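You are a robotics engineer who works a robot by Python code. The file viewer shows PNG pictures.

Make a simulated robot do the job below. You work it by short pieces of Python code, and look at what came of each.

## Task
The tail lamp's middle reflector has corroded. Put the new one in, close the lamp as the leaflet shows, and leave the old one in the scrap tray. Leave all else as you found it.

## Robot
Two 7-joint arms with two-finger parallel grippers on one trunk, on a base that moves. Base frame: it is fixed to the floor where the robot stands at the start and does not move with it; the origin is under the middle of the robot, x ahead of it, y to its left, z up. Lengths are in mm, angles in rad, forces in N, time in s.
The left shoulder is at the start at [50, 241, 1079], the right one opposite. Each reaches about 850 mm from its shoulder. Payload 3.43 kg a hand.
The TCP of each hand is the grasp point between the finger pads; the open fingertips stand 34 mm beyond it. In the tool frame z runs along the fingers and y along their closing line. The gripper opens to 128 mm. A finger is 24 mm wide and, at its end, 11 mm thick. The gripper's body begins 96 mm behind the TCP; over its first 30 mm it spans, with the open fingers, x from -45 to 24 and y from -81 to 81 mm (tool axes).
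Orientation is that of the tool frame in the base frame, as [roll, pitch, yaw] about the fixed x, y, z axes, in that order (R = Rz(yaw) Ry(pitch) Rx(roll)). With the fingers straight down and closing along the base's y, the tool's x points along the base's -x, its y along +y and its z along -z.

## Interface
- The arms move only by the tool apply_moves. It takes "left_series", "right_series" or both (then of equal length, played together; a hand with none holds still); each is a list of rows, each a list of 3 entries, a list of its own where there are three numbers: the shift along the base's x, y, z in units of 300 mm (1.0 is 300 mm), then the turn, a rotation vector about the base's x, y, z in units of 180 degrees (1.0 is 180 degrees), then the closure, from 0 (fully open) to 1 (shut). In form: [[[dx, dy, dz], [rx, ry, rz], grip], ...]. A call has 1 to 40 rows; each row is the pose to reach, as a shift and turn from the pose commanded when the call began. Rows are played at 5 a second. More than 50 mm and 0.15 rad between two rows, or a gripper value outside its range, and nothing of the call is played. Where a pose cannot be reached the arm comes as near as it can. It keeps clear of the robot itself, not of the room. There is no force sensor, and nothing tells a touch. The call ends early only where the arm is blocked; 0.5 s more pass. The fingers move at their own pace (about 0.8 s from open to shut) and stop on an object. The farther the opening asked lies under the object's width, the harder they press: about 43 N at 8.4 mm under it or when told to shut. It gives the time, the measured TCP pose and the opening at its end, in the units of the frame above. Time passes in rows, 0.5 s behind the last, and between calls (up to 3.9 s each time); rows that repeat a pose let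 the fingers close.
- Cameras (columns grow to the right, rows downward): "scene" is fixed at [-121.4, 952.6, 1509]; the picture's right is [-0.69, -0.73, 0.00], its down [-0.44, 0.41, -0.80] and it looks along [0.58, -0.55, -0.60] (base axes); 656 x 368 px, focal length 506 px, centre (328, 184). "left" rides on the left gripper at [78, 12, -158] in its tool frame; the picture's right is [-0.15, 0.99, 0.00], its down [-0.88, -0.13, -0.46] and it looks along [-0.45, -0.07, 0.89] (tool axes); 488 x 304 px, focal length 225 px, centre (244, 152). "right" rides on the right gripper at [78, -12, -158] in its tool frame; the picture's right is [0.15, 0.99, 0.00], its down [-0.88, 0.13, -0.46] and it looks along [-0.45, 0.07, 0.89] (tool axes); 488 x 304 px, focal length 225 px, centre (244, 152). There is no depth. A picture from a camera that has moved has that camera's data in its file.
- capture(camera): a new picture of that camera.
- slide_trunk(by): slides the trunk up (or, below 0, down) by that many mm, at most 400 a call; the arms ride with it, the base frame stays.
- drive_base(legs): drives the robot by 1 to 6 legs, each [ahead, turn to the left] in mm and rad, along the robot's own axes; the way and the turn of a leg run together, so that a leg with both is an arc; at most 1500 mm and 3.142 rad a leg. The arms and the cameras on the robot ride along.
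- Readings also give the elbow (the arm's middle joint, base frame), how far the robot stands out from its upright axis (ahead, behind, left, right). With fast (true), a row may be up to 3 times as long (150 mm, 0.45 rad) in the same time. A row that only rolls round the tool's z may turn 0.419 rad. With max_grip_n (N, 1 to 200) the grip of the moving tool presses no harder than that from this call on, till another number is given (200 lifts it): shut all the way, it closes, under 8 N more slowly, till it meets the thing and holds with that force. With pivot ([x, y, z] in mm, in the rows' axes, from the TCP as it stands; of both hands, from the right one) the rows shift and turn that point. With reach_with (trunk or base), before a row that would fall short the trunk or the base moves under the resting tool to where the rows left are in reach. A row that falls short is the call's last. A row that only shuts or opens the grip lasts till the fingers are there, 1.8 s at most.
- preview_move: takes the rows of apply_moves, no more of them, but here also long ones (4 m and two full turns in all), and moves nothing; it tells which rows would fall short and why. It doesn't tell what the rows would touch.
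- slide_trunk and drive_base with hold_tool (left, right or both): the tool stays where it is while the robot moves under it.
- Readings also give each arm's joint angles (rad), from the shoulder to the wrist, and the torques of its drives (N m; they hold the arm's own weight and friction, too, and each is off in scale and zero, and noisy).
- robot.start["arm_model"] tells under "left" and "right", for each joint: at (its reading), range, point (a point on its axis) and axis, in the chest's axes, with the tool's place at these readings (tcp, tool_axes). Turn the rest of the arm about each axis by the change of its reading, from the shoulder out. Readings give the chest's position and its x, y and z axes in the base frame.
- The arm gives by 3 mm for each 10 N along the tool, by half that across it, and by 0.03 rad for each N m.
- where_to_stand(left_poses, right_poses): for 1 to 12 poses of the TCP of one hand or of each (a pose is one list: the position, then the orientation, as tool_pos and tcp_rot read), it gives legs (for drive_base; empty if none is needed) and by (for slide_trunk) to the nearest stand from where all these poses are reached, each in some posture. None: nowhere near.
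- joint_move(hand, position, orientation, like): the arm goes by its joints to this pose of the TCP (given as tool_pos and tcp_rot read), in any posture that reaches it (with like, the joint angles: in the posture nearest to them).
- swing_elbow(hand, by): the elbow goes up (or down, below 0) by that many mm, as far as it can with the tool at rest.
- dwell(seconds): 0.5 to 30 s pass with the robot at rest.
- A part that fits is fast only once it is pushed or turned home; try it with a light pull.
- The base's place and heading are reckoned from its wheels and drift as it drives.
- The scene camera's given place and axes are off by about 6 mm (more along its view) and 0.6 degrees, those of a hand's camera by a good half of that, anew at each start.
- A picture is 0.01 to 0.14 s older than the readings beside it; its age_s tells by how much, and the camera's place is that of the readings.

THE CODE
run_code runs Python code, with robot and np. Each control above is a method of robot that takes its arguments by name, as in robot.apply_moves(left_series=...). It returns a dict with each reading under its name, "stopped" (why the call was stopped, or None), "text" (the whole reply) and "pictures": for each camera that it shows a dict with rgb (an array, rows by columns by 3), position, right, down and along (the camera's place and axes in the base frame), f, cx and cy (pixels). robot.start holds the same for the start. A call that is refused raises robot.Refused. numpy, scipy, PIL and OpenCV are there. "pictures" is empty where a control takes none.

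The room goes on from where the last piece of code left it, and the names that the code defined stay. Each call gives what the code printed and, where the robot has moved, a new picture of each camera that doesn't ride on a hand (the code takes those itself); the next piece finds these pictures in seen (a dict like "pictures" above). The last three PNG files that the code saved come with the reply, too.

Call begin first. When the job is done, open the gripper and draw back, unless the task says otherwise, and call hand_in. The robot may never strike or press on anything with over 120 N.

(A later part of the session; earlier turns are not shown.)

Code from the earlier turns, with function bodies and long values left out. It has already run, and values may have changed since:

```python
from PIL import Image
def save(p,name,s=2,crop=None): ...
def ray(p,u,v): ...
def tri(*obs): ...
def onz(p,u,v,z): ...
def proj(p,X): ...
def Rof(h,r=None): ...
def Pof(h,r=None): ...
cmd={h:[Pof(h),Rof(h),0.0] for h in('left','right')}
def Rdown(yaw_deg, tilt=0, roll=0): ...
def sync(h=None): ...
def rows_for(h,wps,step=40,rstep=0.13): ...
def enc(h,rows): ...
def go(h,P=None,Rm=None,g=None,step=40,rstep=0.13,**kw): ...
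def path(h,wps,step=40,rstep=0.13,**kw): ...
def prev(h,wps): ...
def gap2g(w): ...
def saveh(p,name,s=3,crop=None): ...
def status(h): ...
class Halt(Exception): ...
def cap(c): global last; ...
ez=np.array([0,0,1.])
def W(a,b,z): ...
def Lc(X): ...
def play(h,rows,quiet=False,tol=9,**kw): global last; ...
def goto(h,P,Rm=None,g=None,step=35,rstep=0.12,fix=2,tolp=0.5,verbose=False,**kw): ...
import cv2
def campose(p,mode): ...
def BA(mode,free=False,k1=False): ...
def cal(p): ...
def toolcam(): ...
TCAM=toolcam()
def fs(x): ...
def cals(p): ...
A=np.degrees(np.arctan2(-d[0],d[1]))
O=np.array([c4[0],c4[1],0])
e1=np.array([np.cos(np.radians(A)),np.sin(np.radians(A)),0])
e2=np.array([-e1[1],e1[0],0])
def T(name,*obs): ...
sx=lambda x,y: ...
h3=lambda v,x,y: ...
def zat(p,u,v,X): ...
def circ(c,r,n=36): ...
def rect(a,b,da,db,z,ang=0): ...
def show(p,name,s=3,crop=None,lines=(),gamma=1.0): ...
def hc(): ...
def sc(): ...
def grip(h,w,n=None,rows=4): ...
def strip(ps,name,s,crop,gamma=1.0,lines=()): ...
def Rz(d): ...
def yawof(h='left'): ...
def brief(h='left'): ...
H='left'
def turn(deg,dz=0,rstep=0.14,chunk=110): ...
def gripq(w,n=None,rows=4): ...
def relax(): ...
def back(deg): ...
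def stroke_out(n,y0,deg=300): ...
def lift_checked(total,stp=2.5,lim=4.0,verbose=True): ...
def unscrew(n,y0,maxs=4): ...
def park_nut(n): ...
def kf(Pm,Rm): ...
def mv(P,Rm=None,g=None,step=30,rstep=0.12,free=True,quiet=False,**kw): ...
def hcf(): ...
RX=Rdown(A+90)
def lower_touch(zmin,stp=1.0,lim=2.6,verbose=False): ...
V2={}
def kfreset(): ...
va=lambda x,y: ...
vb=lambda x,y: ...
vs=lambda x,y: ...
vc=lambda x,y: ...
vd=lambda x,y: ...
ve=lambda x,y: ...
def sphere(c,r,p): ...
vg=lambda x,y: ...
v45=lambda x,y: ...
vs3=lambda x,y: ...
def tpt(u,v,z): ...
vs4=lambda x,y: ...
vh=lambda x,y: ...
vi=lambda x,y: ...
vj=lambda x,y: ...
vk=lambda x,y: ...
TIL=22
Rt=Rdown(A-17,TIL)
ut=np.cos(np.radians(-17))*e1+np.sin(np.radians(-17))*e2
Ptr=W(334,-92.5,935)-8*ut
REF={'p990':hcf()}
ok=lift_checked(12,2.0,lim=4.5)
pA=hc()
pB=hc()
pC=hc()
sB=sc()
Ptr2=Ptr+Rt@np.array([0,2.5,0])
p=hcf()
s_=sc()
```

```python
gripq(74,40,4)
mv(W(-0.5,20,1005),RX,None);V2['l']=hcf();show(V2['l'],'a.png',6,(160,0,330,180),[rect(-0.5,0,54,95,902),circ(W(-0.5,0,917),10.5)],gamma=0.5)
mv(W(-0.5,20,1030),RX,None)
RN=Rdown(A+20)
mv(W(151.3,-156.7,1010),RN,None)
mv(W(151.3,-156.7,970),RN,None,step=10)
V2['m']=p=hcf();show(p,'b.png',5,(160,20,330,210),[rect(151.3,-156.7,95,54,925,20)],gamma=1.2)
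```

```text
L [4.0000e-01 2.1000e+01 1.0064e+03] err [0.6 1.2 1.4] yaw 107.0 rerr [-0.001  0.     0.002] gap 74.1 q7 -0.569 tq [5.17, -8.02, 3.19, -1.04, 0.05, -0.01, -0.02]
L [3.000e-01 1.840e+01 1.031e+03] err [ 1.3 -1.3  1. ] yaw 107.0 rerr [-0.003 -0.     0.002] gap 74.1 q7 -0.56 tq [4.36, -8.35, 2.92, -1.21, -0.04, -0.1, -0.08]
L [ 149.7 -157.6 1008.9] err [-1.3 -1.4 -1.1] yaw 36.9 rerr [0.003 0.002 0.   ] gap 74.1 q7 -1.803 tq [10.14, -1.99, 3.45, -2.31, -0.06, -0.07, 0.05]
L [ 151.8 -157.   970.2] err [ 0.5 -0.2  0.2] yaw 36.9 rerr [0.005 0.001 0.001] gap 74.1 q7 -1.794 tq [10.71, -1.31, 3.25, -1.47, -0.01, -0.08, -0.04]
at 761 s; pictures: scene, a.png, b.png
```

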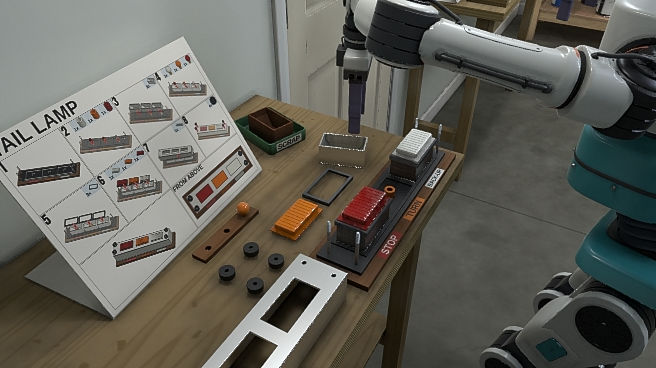

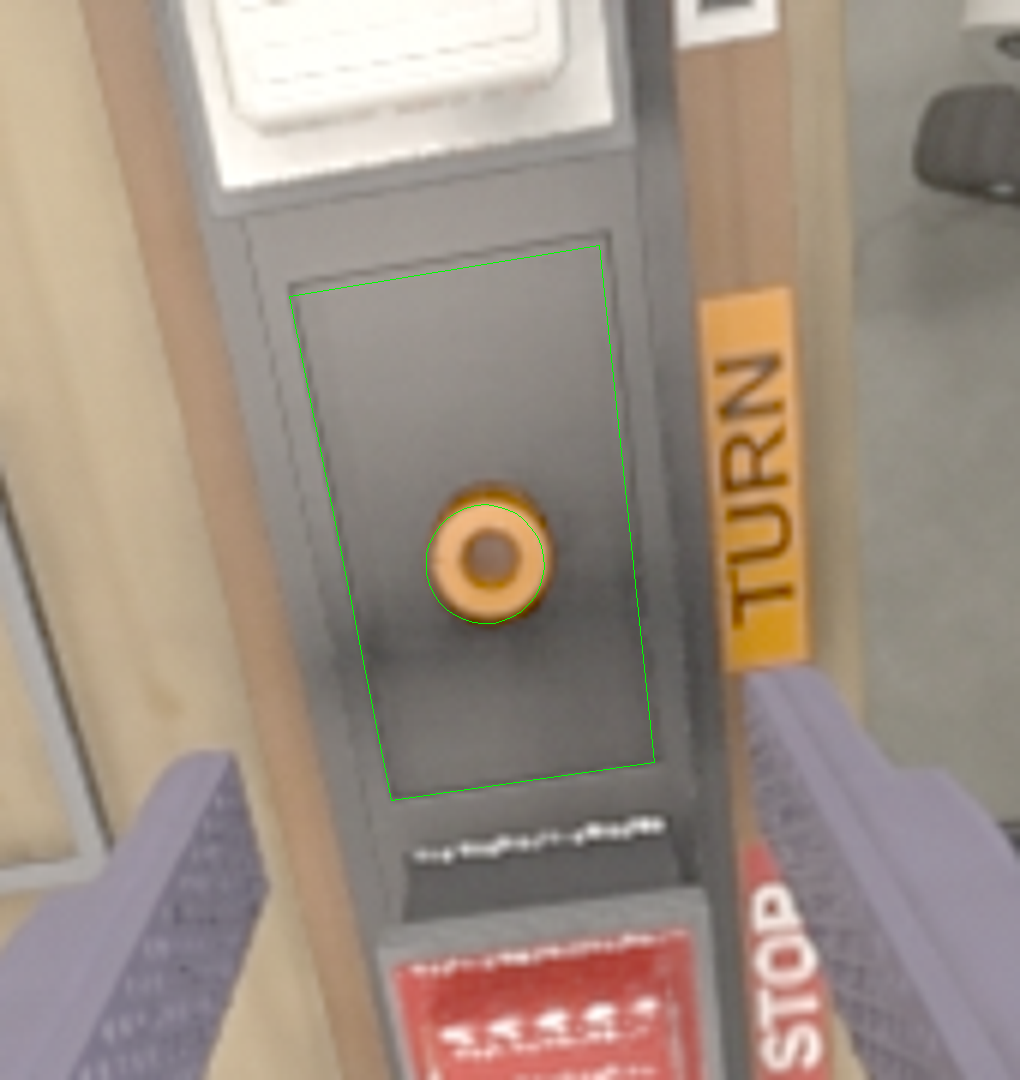

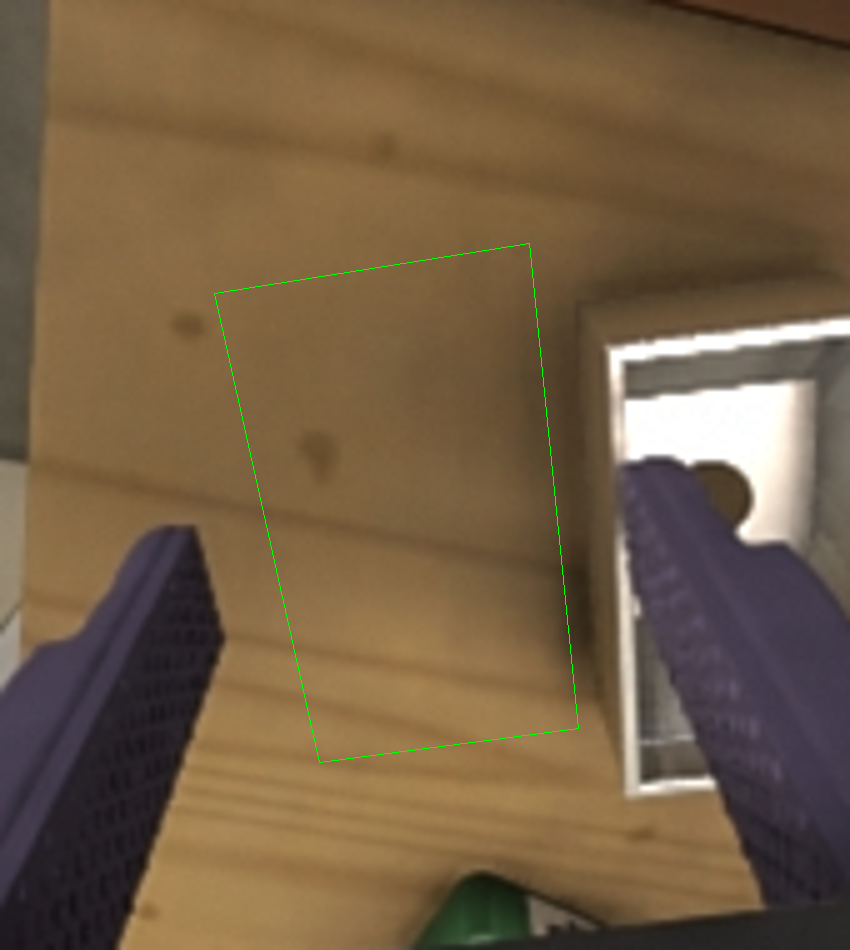

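```python
s_prev=s_
mv(W(151.3,-156.7,1010),RN,None,step=10)
mv(W(190,-85,1010),RN,None,step=15)
V2['n']=p=hcf();show(p,'a.png',3,(0,0,488,230))
s_now=sc()
strip([s_prev,s_now],'b.png',3,(190,80,460,310),0.8)
show(V2['l'],'c.png',2.5,None,[rect(151.3,-156.7,95,54,925,20)])
```

```text
L [ 150.7 -155.6 1009.8] err [-0.9  0.8 -0.2] yaw 36.9 rerr [0.005 0.    0.001] gap 74.1 q7 -1.806 tq [10.51, -2.36, 3.42, -1.91, 0.07, -0.01, -0.08]
L [ 189.9  -85.1 1008.7] err [-0.1 -0.1 -1.3] yaw 36.9 rerr [0.002 0.002 0.001] gap 74.1 q7 -2.028 tq [10.3, -3.19, 3.5, -1.87, 0.0, 0.01, -0.02]
at 764 s; pictures: scene, a.png, b.png, c.png
```

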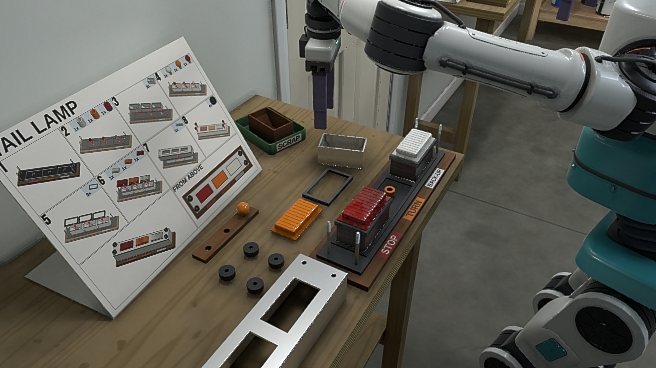

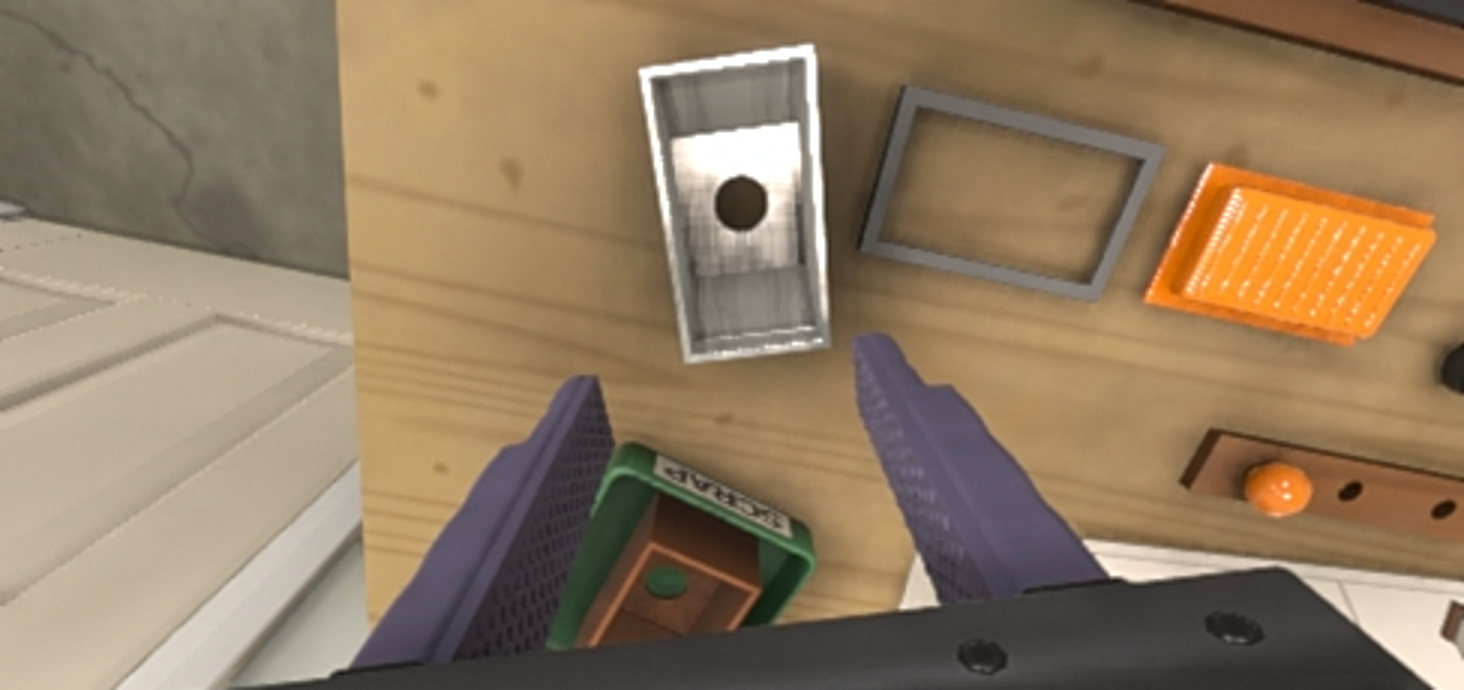

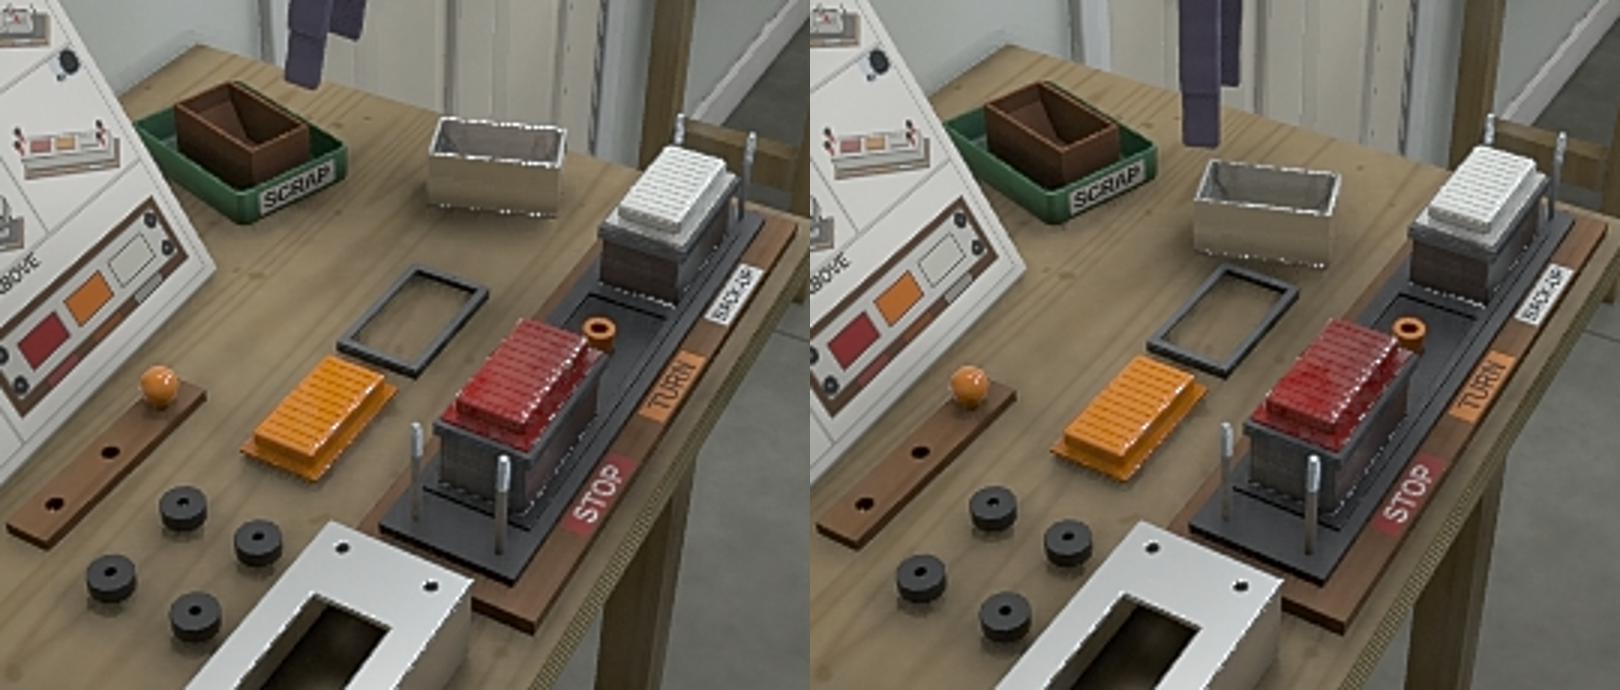

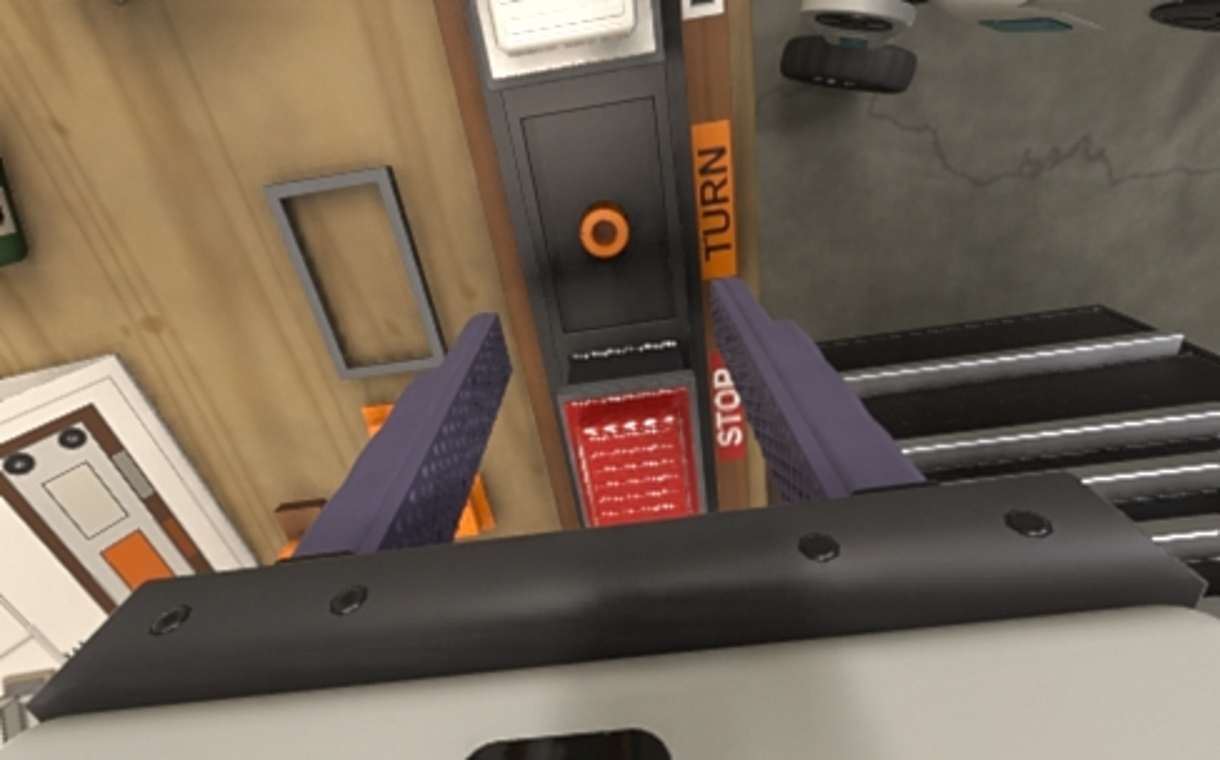

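```python
def fitrect(p,px,z):
    Q=np.array([Lc(onz(p,u,v,z))[:2] for u,v in px]);c=Q.mean(0)
    d=(Q[2]+Q[3]-Q[0]-Q[1])/2;w=(Q[1]+Q[2]-Q[0]-Q[3])/2
    print('centre',c.round(1),'len',np.linalg.norm(d).round(1),'wid',np.linalg.norm(w).round(1),'ang',np.degrees(np.arctan2(d[1],d[0])).round(2),(np.degrees(np.arctan2(w[1],w[0]))-90).round(2));return c,np.degrees(np.arctan2(d[1],d[0]))
c,ang=fitrect(V2['n'],[(639/3,69/3),(815/3,44/3),(831/3,347/3),(686/3,363/3)],925)
RN=Rdown(A+ang)
mv(W(*c,1000),RN,None,step=15)
mv(W(*c,972),RN,None,step=10)
V2['o']=p=hcf();show(p,'b.png',5,(160,20,330,210),[rect(*c,95,54,925,ang)],gamma=1.2)
```

```text
centre [147.4 -88.1] len 95.2 wid 53.8 ang 18.24 18.15
L [147.2 -87.9 999.6] err [-0.3  0.1 -0.4] yaw 35.0 rerr [ 0.002 -0.002 -0.001] gap 74.1 q7 -1.922 tq [9.43, -3.69, 3.65, -1.63, 0.09, -0.02, -0.09]
L [148.1 -89.3 972. ] err [ 1. -1.  0.] yaw 35.0 rerr [ 0.003 -0.002 -0.001] gap 74.1 q7 -1.915 tq [9.75, -1.71, 3.62, -1.07, -0.07, -0.04, 0.02]
at 767 s; pictures: scene, b.png
```

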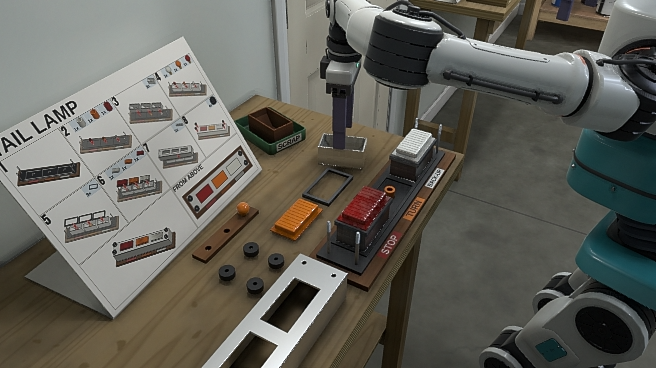

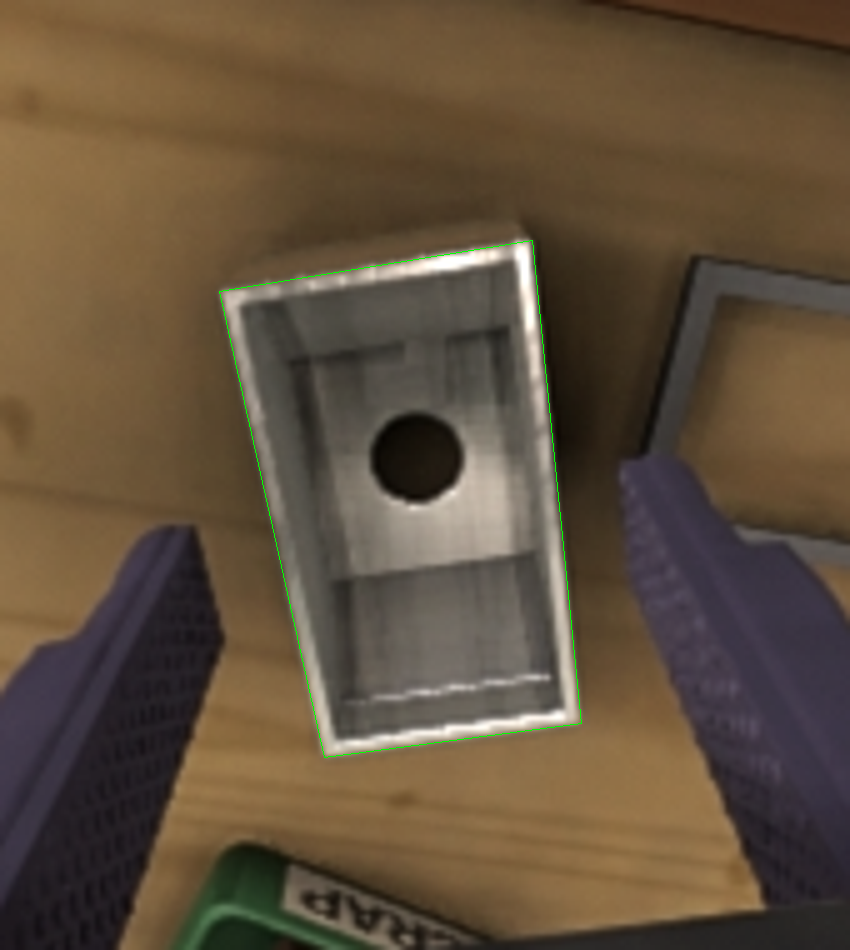

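```python
mv(W(*c,932.3),RN,None,step=8);pA=hcf()
gripq(0,35,6);brief();pB=hc()
mv(cmd[H][0]+[0,0,20],None,None,step=5);pC=hc()
strip([REF['held'],pB,pC],'a.png',4,(185,55,305,205),0.8)
```

```text
L [146.7 -87.  934.3] err [-1.   0.8  2. ] yaw 35.0 rerr [ 0.003 -0.002 -0.001] gap 74.1 q7 -1.904 tq [10.2, -2.04, 3.71, -1.52, 0.09, 0.01, -0.03]
L [147.1 -86.6 933.5] err [-0.6  1.2  0.8] yaw 35.0 rerr [-0.003  0.002 -0.002] gap 53.0 q7 -1.915 tq [10.16, -2.14, 3.43, -1.5, -0.02, 0.02, 0.02]
L [146.9 -87.4 951.8] err [-0.5  0.4 -0.9] yaw 35.0 rerr [-0.002  0.    -0.002] gap 53.0 q7 -1.916 tq [10.01, -2.38, 3.71, -1.29, 0.01, -0.02, -0.01]
at 771 s; pictures: scene, a.png
```

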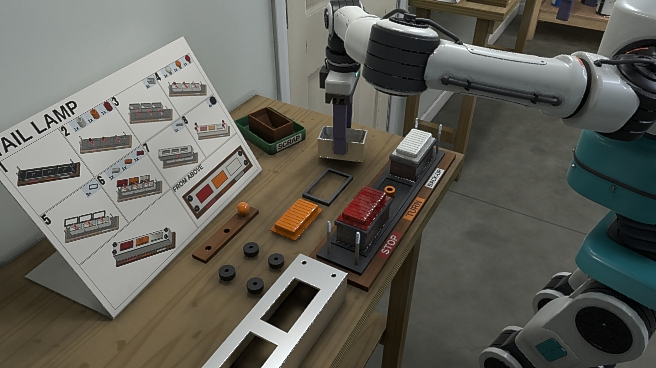

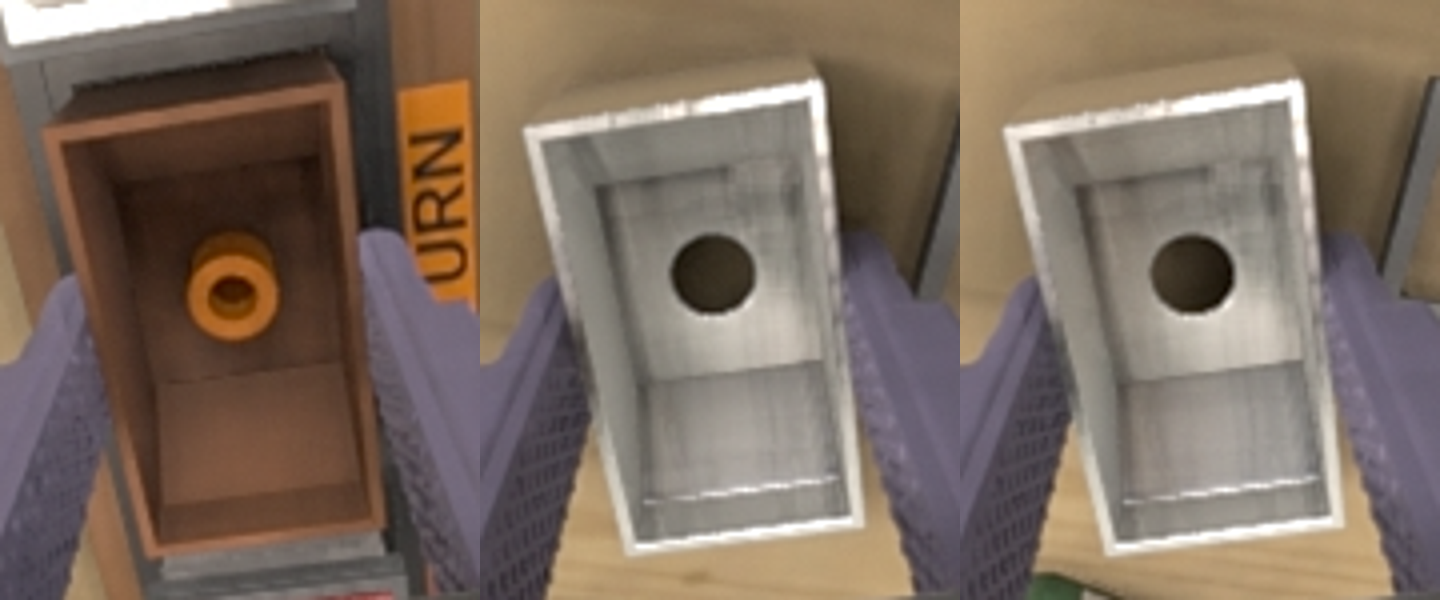

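```python
RCT=np.array([TCAM['right'],TCAM['down'],TCAM['along']]).T
def nomcam(p,P,Rm):
    Rc=Rm@RCT;return dict(rgb=p['rgb'],position=P+Rm@TCAM['position'],right=Rc[:,0],down=Rc[:,1],along=Rc[:,2],f=225.4,cx=244,cy=152)
def rectify(p,reg,z,res=0.25):
    a=np.arange(reg[0],reg[1],res);b=np.arange(reg[2],reg[3],res);AA,BB=np.meshgrid(a,b,indexing='ij')
    X=O+AA[...,None]*e1+BB[...,None]*e2+z*ez-p['position'];d=X@p['along']
    u=p['cx']+p['f']*(X@p['right'])/d-0.5;v=p['cy']+p['f']*(X@p['down'])/d-0.5
    return cv2.remap(p['rgb'],u.astype(np.float32),v.astype(np.float32),cv2.INTER_CUBIC)
def offs(pr,pc,reg,z,m=4,res=0.25):
    # apparent shift (da,db) of the scenery in pc against pr: the hand has to move by this much
    t=rectify(pr,reg,z,res);im=rectify(pc,(reg[0]-m,reg[1]+m,reg[2]-m,reg[3]+m),z,res)
    r=cv2.matchTemplate(im.astype(np.float32),t.astype(np.float32),cv2.TM_CCOEFF_NORMED);_,mx,_,(j,i)=cv2.minMaxLoc(r)
    return np.array([i*res-m,j*res-m]),round(mx,2)
def here(): return nomcam(cap(H),cmd[H][0],cmd[H][1])
REF['n']=nomcam(REF['held'],REF['P0'],REF['R0'])
print(Lc(REF['P0']))
mv(np.array([*cmd[H][0][:2],1025]),None,None,step=15)
mv(REF['P0']+[0,0,72],REF['R0'],None,step=20)
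mv(REF['P0']+[0,0,52],REF['R0'],None,step=5)
p=here()
LBL=(-62,-44,-36,-14);WH=(-32,30,-75,-54)
print(offs(REF['n'],p,LBL,889),offs(REF['n'],p,(-32,-15,-75,-54),950),offs(REF['n'],p,(15,30,-75,-54),950))
Image.fromarray(np.hstack([rectify(q,(-80,60,-100,60),889) for q in (REF['n'],p)])).save('a.png')
show(p,'b.png',4,(160,0,330,210),gamma=0.8)
```

```text
[-5.000e-01  1.000e-01  9.527e+02]
L [ 148.6  -88.  1026.8] err [1.4 0.2 1.8] yaw 35.0 rerr [-0.002  0.    -0.002] gap 53.0 q7 -1.939 tq [9.72, -3.81, 3.81, -2.25, 0.06, 0.0, -0.11]
L [  -1.9    1.1 1024. ] err [-1.6  0.5 -0.7] yaw 106.8 rerr [ 0.    -0.004 -0.001] gap 53.0 q7 -0.503 tq [5.27, -7.36, 3.49, -1.67, 0.11, 0.04, -0.02]
L [4.0000e-01 7.0000e-01 1.0034e+03] err [ 0.7  0.8 -1.3] yaw 106.8 rerr [-0.    -0.003 -0.001] gap 53.0 q7 -0.506 tq [5.05, -7.02, 3.21, -1.3, -0.05, -0.09, -0.07]
(array([-1.25, -0.25]), 0.97) (array([-1.5 , -0.75]), 0.98) (array([-1.25, -0.75]), 0.98)
at 778 s; pictures: scene, a.png, b.png
```

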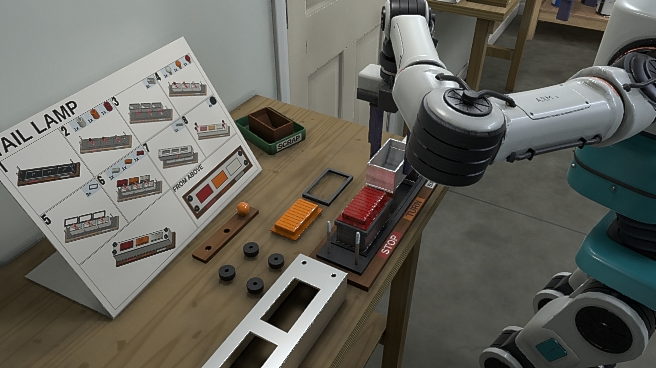

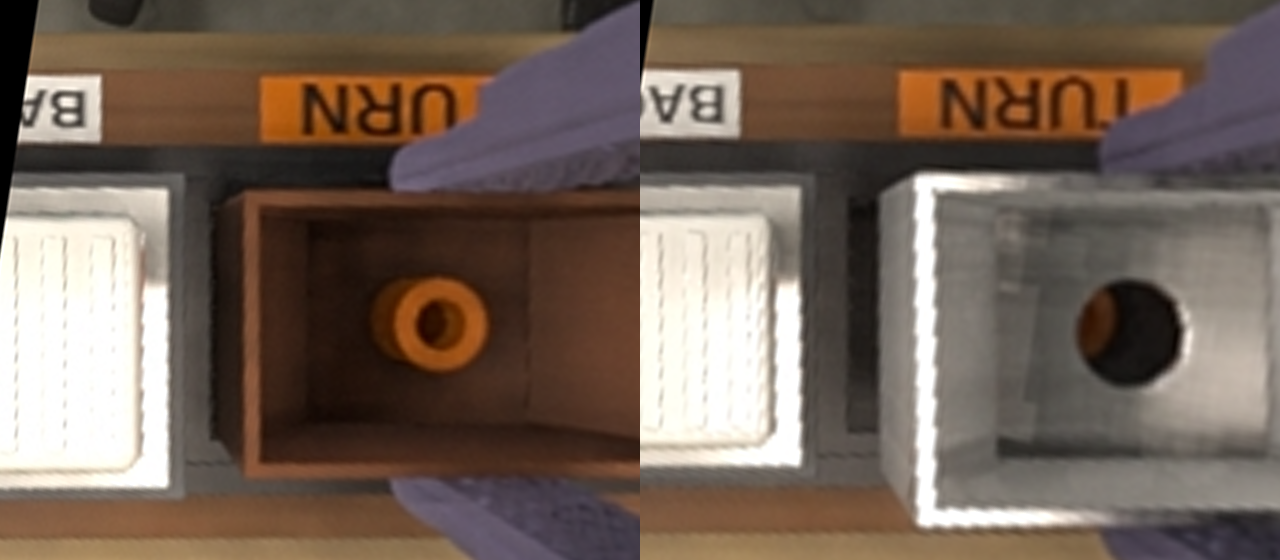

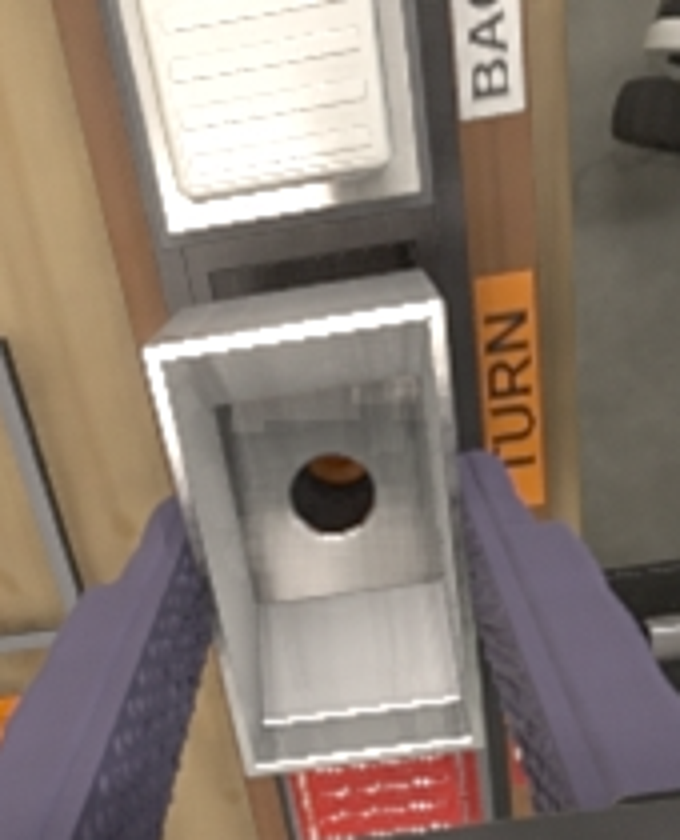

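```python
def nudge(da,db,dz=0,step=4): mv(cmd[H][0]+da*e1+db*e2+dz*ez,None,None,step=step,free=False)
def chk(ref,P0,regs):
    p=here();out=[offs(ref,p,r,z) for r,z in regs]
    cur=Lc(cmd[H][0])[:2]-Lc(P0)[:2]
    print('needed move',[((o-cur).round(2).tolist(),q) for o,q in out]);return p,np.mean([o-cur for o,q in out],0)
REGS=[(LBL,889),((-32,-15,-75,-54),950),((15,30,-75,-54),950)]
nudge(-1.3,-0.4,-30)
p,d=chk(REF['n'],REF['P0'],REGS)
show(p,'b.png',5,(170,30,320,210),gamma=0.8)
```

```text
L [-2.000e-01 -6.000e-01  9.742e+02] err [ 1.5 -0.  -0.2] yaw 106.8 rerr [-0.    -0.002 -0.001] gap 53.0 q7 -0.503 tq [5.07, -5.42, 3.31, -0.43, -0.06, -0.12, 0.06]
needed move [([-0.4, -1.05], 0.97), ([-0.4, -1.05], 0.99), ([-0.9, -1.05], 0.99)]
at 780 s; pictures: scene, b.png
```

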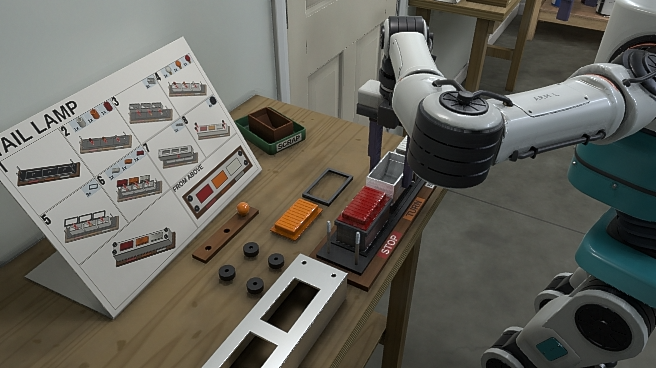

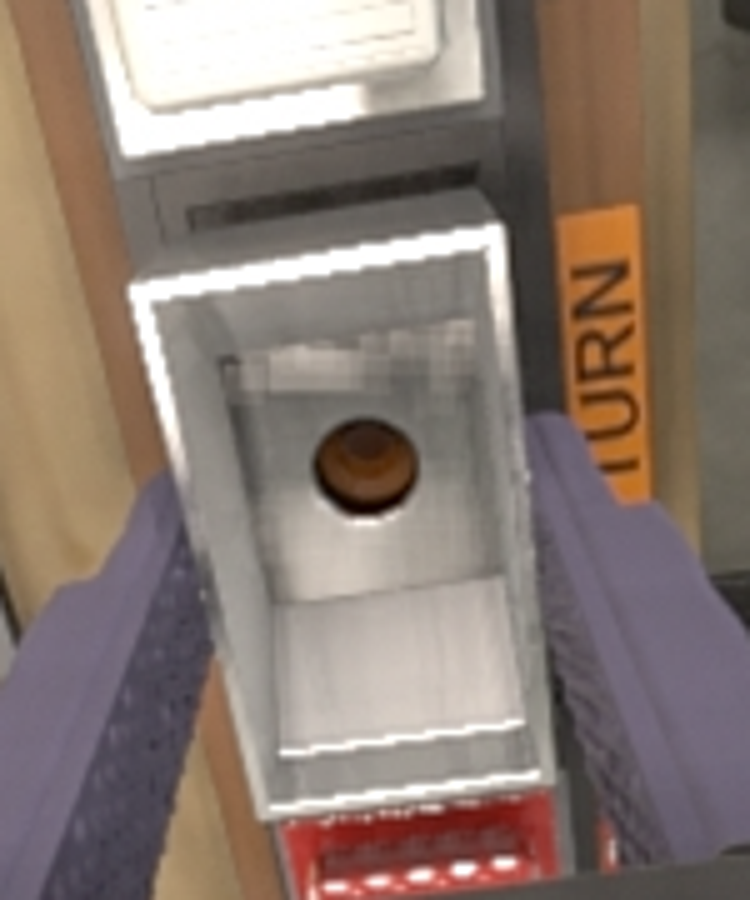

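```python
nudge(-0.5,-1.1,-2)
p,d=chk(REF['n'],REF['P0'],REGS)
t=lower_touch(960,stp=1.5,verbose=True,lim=2.4)
p,d=chk(REF['n'],REF['P0'],REGS)
show(p,'b.png',5,(170,30,320,210),gamma=0.8)
```

```text
L [ -3.4   1.6 973.2] err [-2.1  2.4  0.8] yaw 106.8 rerr [ 0.    -0.004 -0.001] gap 53.0 q7 -0.496 tq [5.13, -5.11, 3.36, -0.6, 0.0, -0.1, -0.07]
needed move [([1.35, 0.05], 0.99), ([1.35, 0.05], 0.99), ([1.1, 0.05], 0.99)]
L [-1.900e+00 -5.000e-01  9.712e+02] err [-0.1  0.8  0.3] yaw 106.8 rerr [-0.    -0.002 -0.001] gap 53.0 q7 -0.496 tq [4.89, -5.06, 3.54, -0.42, -0.07, -0.11, 0.02]
L [-1.700e+00  8.000e-01  9.713e+02] err [-0.2  2.1  1.9] yaw 106.8 rerr [-0.001 -0.004 -0.001] gap 53.0 q7 -0.499 tq [5.2, -5.11, 3.07, -0.28, -0.04, 0.06, -0.08]
L [-1.800e+00  8.000e-01  9.713e+02] err [-0.3  2.1  3.4] yaw 106.8 rerr [-0.001 -0.004 -0.001] gap 53.0 q7 -0.499 tq [3.64, -5.68, 2.4, -0.34, -0.08, -0.18, -0.03]
touch at 971.3 cmd 967.9
needed move [([2.1, -1.2], 0.97), ([1.85, -0.95], 0.99), ([0.85, -0.95], 0.99)]
at 781 s; pictures: scene, b.png
```

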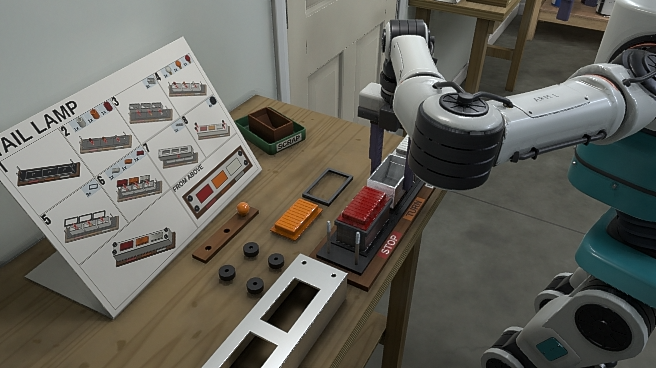

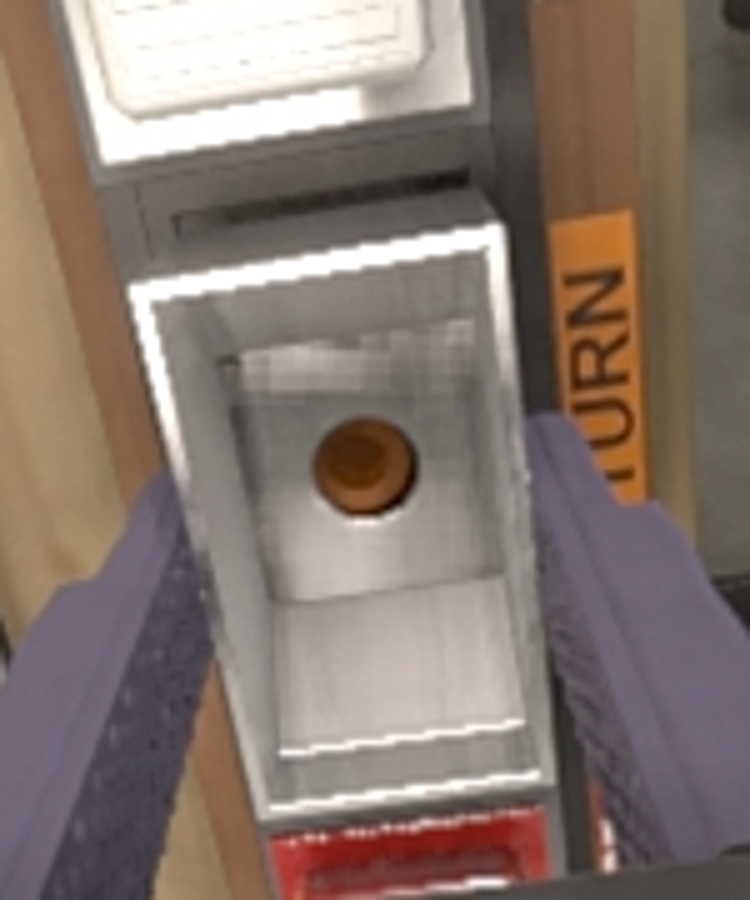

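```python
def servo(ref,P0,regs,bias=(0,0),tol=0.35,it=6,up=5):
    for i in range(it):
        p,d=chk(ref,P0,regs);d=d+np.array(bias)
        if np.abs(d).max()<tol: return p,True
        base=cmd[H][0]+0.85*(d[0]*e1+d[1]*e2)
        path(H,[(base+[0,0,up],None,None,2.5),(base+[0,0,up],None,None),(base,None,None,1.7),(base,None,None)],quiet=True)
    return p,False
nudge(1.0,0,5.5)
p,ok=servo(REF['n'],REF['P0'],REGS)
print(ok,Lc(cmd[H][0]))
show(p,'b.png',5,(170,30,320,210),gamma=0.8)
```

```text
L [-8.000e-01  4.000e-01  9.739e+02] err [-0.2  1.7  0.5] yaw 106.8 rerr [-0.    -0.002 -0.001] gap 53.0 q7 -0.499 tq [5.46, -6.29, 3.42, -0.53, -0.03, 0.02, 0.03]
needed move [([0.1, 0.55], 0.98), ([0.1, 0.3], 0.99), ([-0.15, 0.3], 0.99)]
needed move [([0.6, 0.5], 0.99), ([0.6, 0.25], 0.99), ([0.35, 0.25], 0.99)]
needed move [([-0.65, 0.2], 0.98), ([-0.4, -0.05], 0.99), ([-0.65, -0.05], 0.99)]
needed move [([1.6, 0.2], 0.98), ([1.6, -0.05], 0.99), ([1.35, -0.05], 0.99)]
needed move [([-1.2, 0.2], 0.98), ([-1.2, 0.2], 0.99), ([-1.45, 0.2], 0.99)]
needed move [([0.15, 0.75], 0.98), ([0.15, 0.5], 0.99), ([0.15, 0.5], 0.99)]
False [-8.000e-01  1.000e-01  9.734e+02]
at 793 s; pictures: scene, b.png
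```

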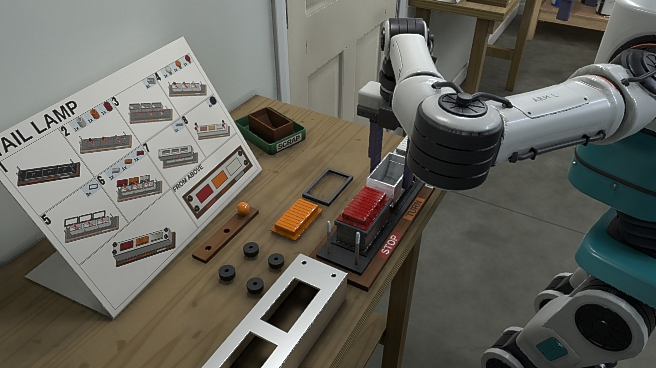

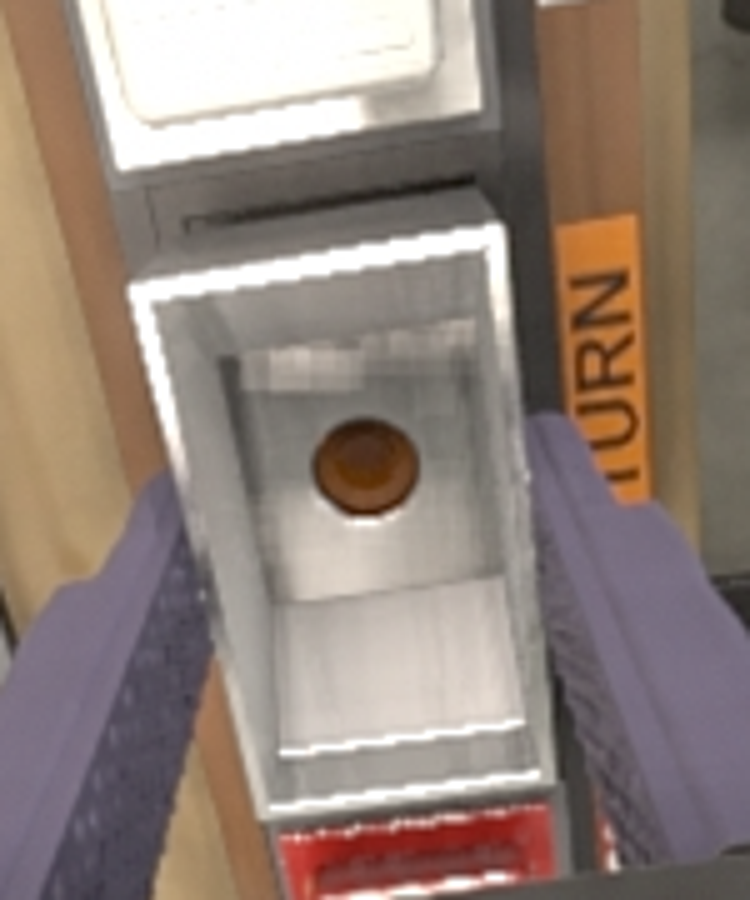

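```python
p,d=chk(REF['n'],REF['P0'],REGS)
t=lower_touch(962,stp=1.5,verbose=True,lim=2.4)
p,d=chk(REF['n'],REF['P0'],REGS)
show(p,'b.png',5,(170,30,320,210),gamma=0.8)
```

```text
needed move [([0.05, -0.25], 0.98), ([0.3, -0.5], 0.99), ([0.05, -0.5], 0.99)]
L [-2.000e-01 -4.000e-01  9.719e+02] err [ 0.7 -0.3  0. ] yaw 106.8 rerr [-0.    -0.002 -0.001] gap 53.0 q7 -0.499 tq [5.07, -5.95, 3.48, -0.53, -0.07, -0.08, -0.02]
L [2.000e-01 8.000e-01 9.704e+02] err [0.8 1.  0. ] yaw 106.8 rerr [-0.    -0.002 -0.001] gap 53.0 q7 -0.503 tq [5.43, -5.02, 3.41, -0.15, 0.03, 0.0, 0.06]
L [2.000e-01 7.000e-01 9.704e+02] err [0.8 0.9 1.5] yaw 106.8 rerr [ 0.    -0.004 -0.001] gap 53.0 q7 -0.503 tq [4.32, -4.8, 2.85, -0.6, -0.03, -0.21, -0.06]
L [2.000e-01 7.000e-01 9.704e+02] err [0.8 0.9 3. ] yaw 106.8 rerr [ 0.    -0.004 -0.001] gap 53.0 q7 -0.503 tq [3.17, -5.66, 1.85, -0.44, -0.08, -0.34, -0.06]
touch at 970.4 cmd 967.4
needed move [([-0.2, -1.0], 0.98), ([-0.45, -0.75], 0.99), ([-1.7, -0.75], 0.99)]
at 795 s; pictures: scene, b.png
```

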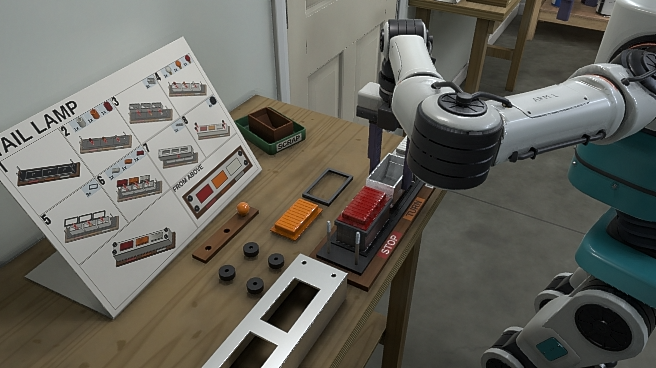

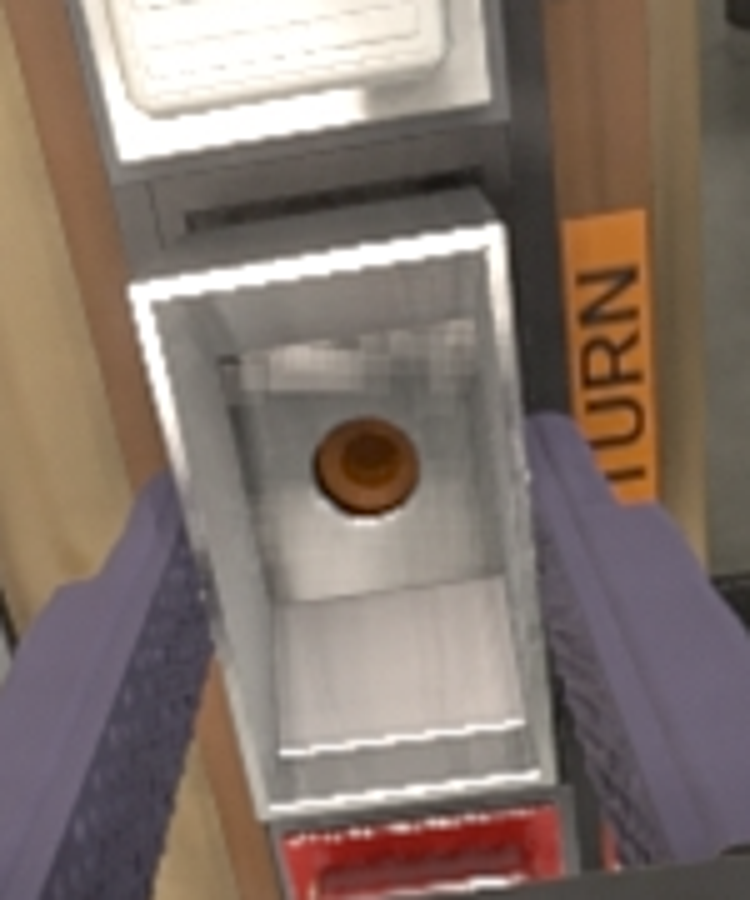

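```python
def wiggle(zc,radii=(0.8,1.4,2.0),load=1.5,drop=1.0,n=8):
    base=cmd[H][0].copy();base[2]=zc-load
    for r_ in radii:
        wps=[(base+r_*(np.cos(t)*e1+np.sin(t)*e2),None,None) for t in np.linspace(0,2*np.pi,n,endpoint=False)]
        for k0 in (0,n//2):
            path(H,wps[k0:k0+n//2],quiet=True);brief()
    path(H,[(base,None,None)]*2,quiet=True);brief()
nudge(-0.7,-0.7,1.8)
wiggle(970.4,radii=(0.9,))
p,d=chk(REF['n'],REF['P0'],REGS)
show(p,'b.png',10,(215,95,275,150),gamma=0.8)
```

```text
L [1.000e-01 6.000e-01 9.704e+02] err [1.1 1.6 1.2] yaw 106.8 rerr [ 0.003 -0.005 -0.001] gap 53.0 q7 -0.499 tq [4.26, -4.84, 2.44, 0.24, 0.29, -0.24, -0.01]
L [ -1.2   0.  970.2] err [0.9 0.3 1.3] yaw 106.8 rerr [ 0.    -0.004 -0.001] gap 53.0 q7 -0.499 tq [5.21, -4.66, 3.23, -0.38, -0.06, -0.02, -0.04]
L [  1.3  -1.2 968.9] err [2.  0.7 0. ] yaw 106.8 rerr [-0.001 -0.002 -0.   ] gap 53.0 q7 -0.497 tq [5.03, -5.98, 3.62, -1.0, -0.03, -0.13, -0.06]
L [2.000e-01 4.000e-01 9.694e+02] err [1.3 1.5 0.5] yaw 106.8 rerr [-0.    -0.002 -0.   ] gap 53.0 q7 -0.501 tq [5.76, -4.87, 3.58, -0.21, -0.01, -0.04, -0.08]
needed move [([0.0, -0.3], 0.99), ([0.0, -0.55], 0.99), ([-0.25, -0.55], 0.99)]
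at 798 s; pictures: scene, b.png
```

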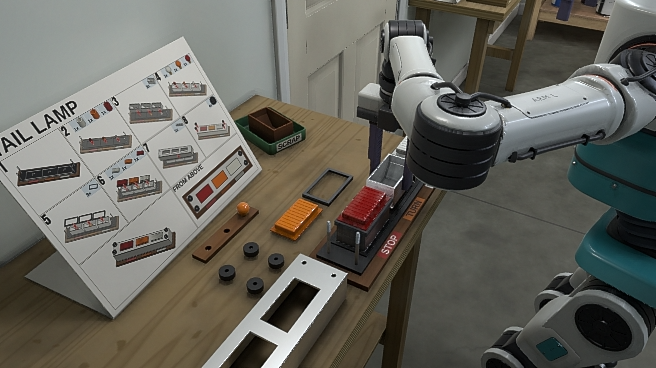

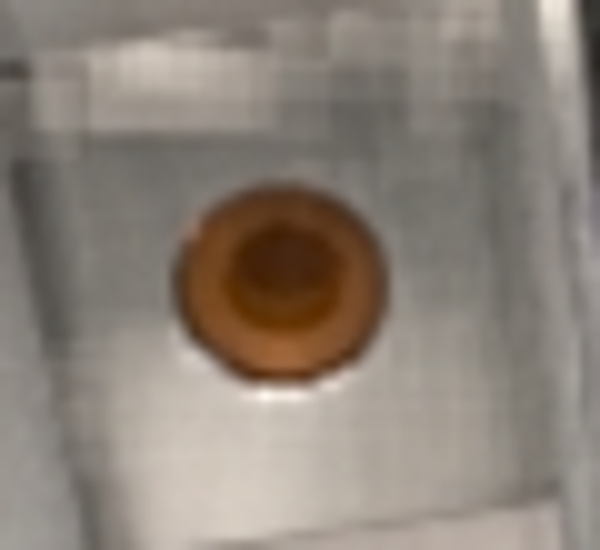

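```python
nudge(0.3,0.5,0)
t=lower_touch(949,stp=1.5,verbose=True,lim=2.8)
p,d=chk(REF['n'],REF['P0'],REGS)
strip([REF['held'],p],'a.png',4.5,(170,25,320,205),0.8)
```

```text
L [2.000e-01 4.000e-01 9.695e+02] err [1.2 0.9 0.6] yaw 106.8 rerr [-0.001 -0.    -0.   ] gap 53.0 q7 -0.499 tq [5.45, -5.65, 3.3, -0.57, 0.04, -0.04, -0.01]
L [-2.500e+00  1.000e-01  9.665e+02] err [-1.3 -0.2 -0.9] yaw 106.8 rerr [-0.001 -0.    -0.   ] gap 53.0 q7 -0.496 tq [4.98, -5.37, 3.31, -0.26, -0.04, -0.07, -0.01]
L [-2.00e-01 -1.00e+00  9.65e+02] err [ 1.2 -0.6 -0.9] yaw 106.8 rerr [-0.001 -0.    -0.   ] gap 53.0 q7 -0.496 tq [5.14, -4.37, 3.05, -0.12, -0.04, -0.07, -0.02]
L [-2.200e+00 -8.000e-01  9.636e+02] err [-0.7 -1.  -0.8] yaw 106.7 rerr [-0.    -0.006 -0.002] gap 53.0 q7 -0.494 tq [4.59, -4.31, 2.92, 0.63, 0.43, 0.19, 0.0]
L [ -2.1   1.2 962.9] err [-1.3  1.   0. ] yaw 106.9 rerr [-0.001 -0.007  0.001] gap 53.0 q7 -0.499 tq [4.52, -4.28, 2.83, 0.2, 0.12, 0.22, -0.07]
L [-1.800e+00  3.000e-01  9.603e+02] err [-0.7  0.2 -1.1] yaw 106.9 rerr [-0.001 -0.006  0.001] gap 53.0 q7 -0.497 tq [4.82, -5.61, 3.06, -0.61, 0.14, 0.12, -0.05]
L [-1.400e+00  5.000e-01  9.596e+02] err [-0.4  0.5 -0.3] yaw 106.8 rerr [-0.001 -0.    -0.   ] gap 53.0 q7 -0.496 tq [5.03, -5.9, 3.21, -0.44, -0.05, -0.07, -0.06]
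L [-1.300e+00  5.000e-01  9.593e+02] err [-0.3  0.5  0.9] yaw 106.8 rerr [-0.001 -0.001 -0.   ] gap 53.0 q7 -0.496 tq [4.17, -4.98, 2.87, -0.29, -0.09, -0.17, -0.04]
L [-1.10e+00  4.00e-01  9.57e+02] err [-0.1  0.5  0.1] yaw 106.7 rerr [-0.005 -0.001 -0.003] gap 53.0 q7 -0.501 tq [4.26, -5.67, 2.49, -0.36, -0.02, 0.02, 0.08]
L [ -1.1  -0.  957. ] err [0.1 0.1 1.6] yaw 106.7 rerr [-0.005 -0.    -0.003] gap 53.0 q7 -0.503 tq [3.1, -4.28, 1.63, 0.25, -0.1, -0.17, 0.03]
L [-9.000e-01 -1.000e-01  9.569e+02] err [0.3 0.1 3. ] yaw 106.7 rerr [-0.006  0.005 -0.002] gap 53.0 q7 -0.506 tq [3.03, -5.17, 1.26, -0.49, -0.31, -0.23, -0.03]
touch at 956.9 cmd 953.9
needed move [([1.7, -0.3], 0.98), ([0.95, -0.05], 1.0), ([-0.3, -0.05], 1.0)]
at 803 s; pictures: scene, a.png
```

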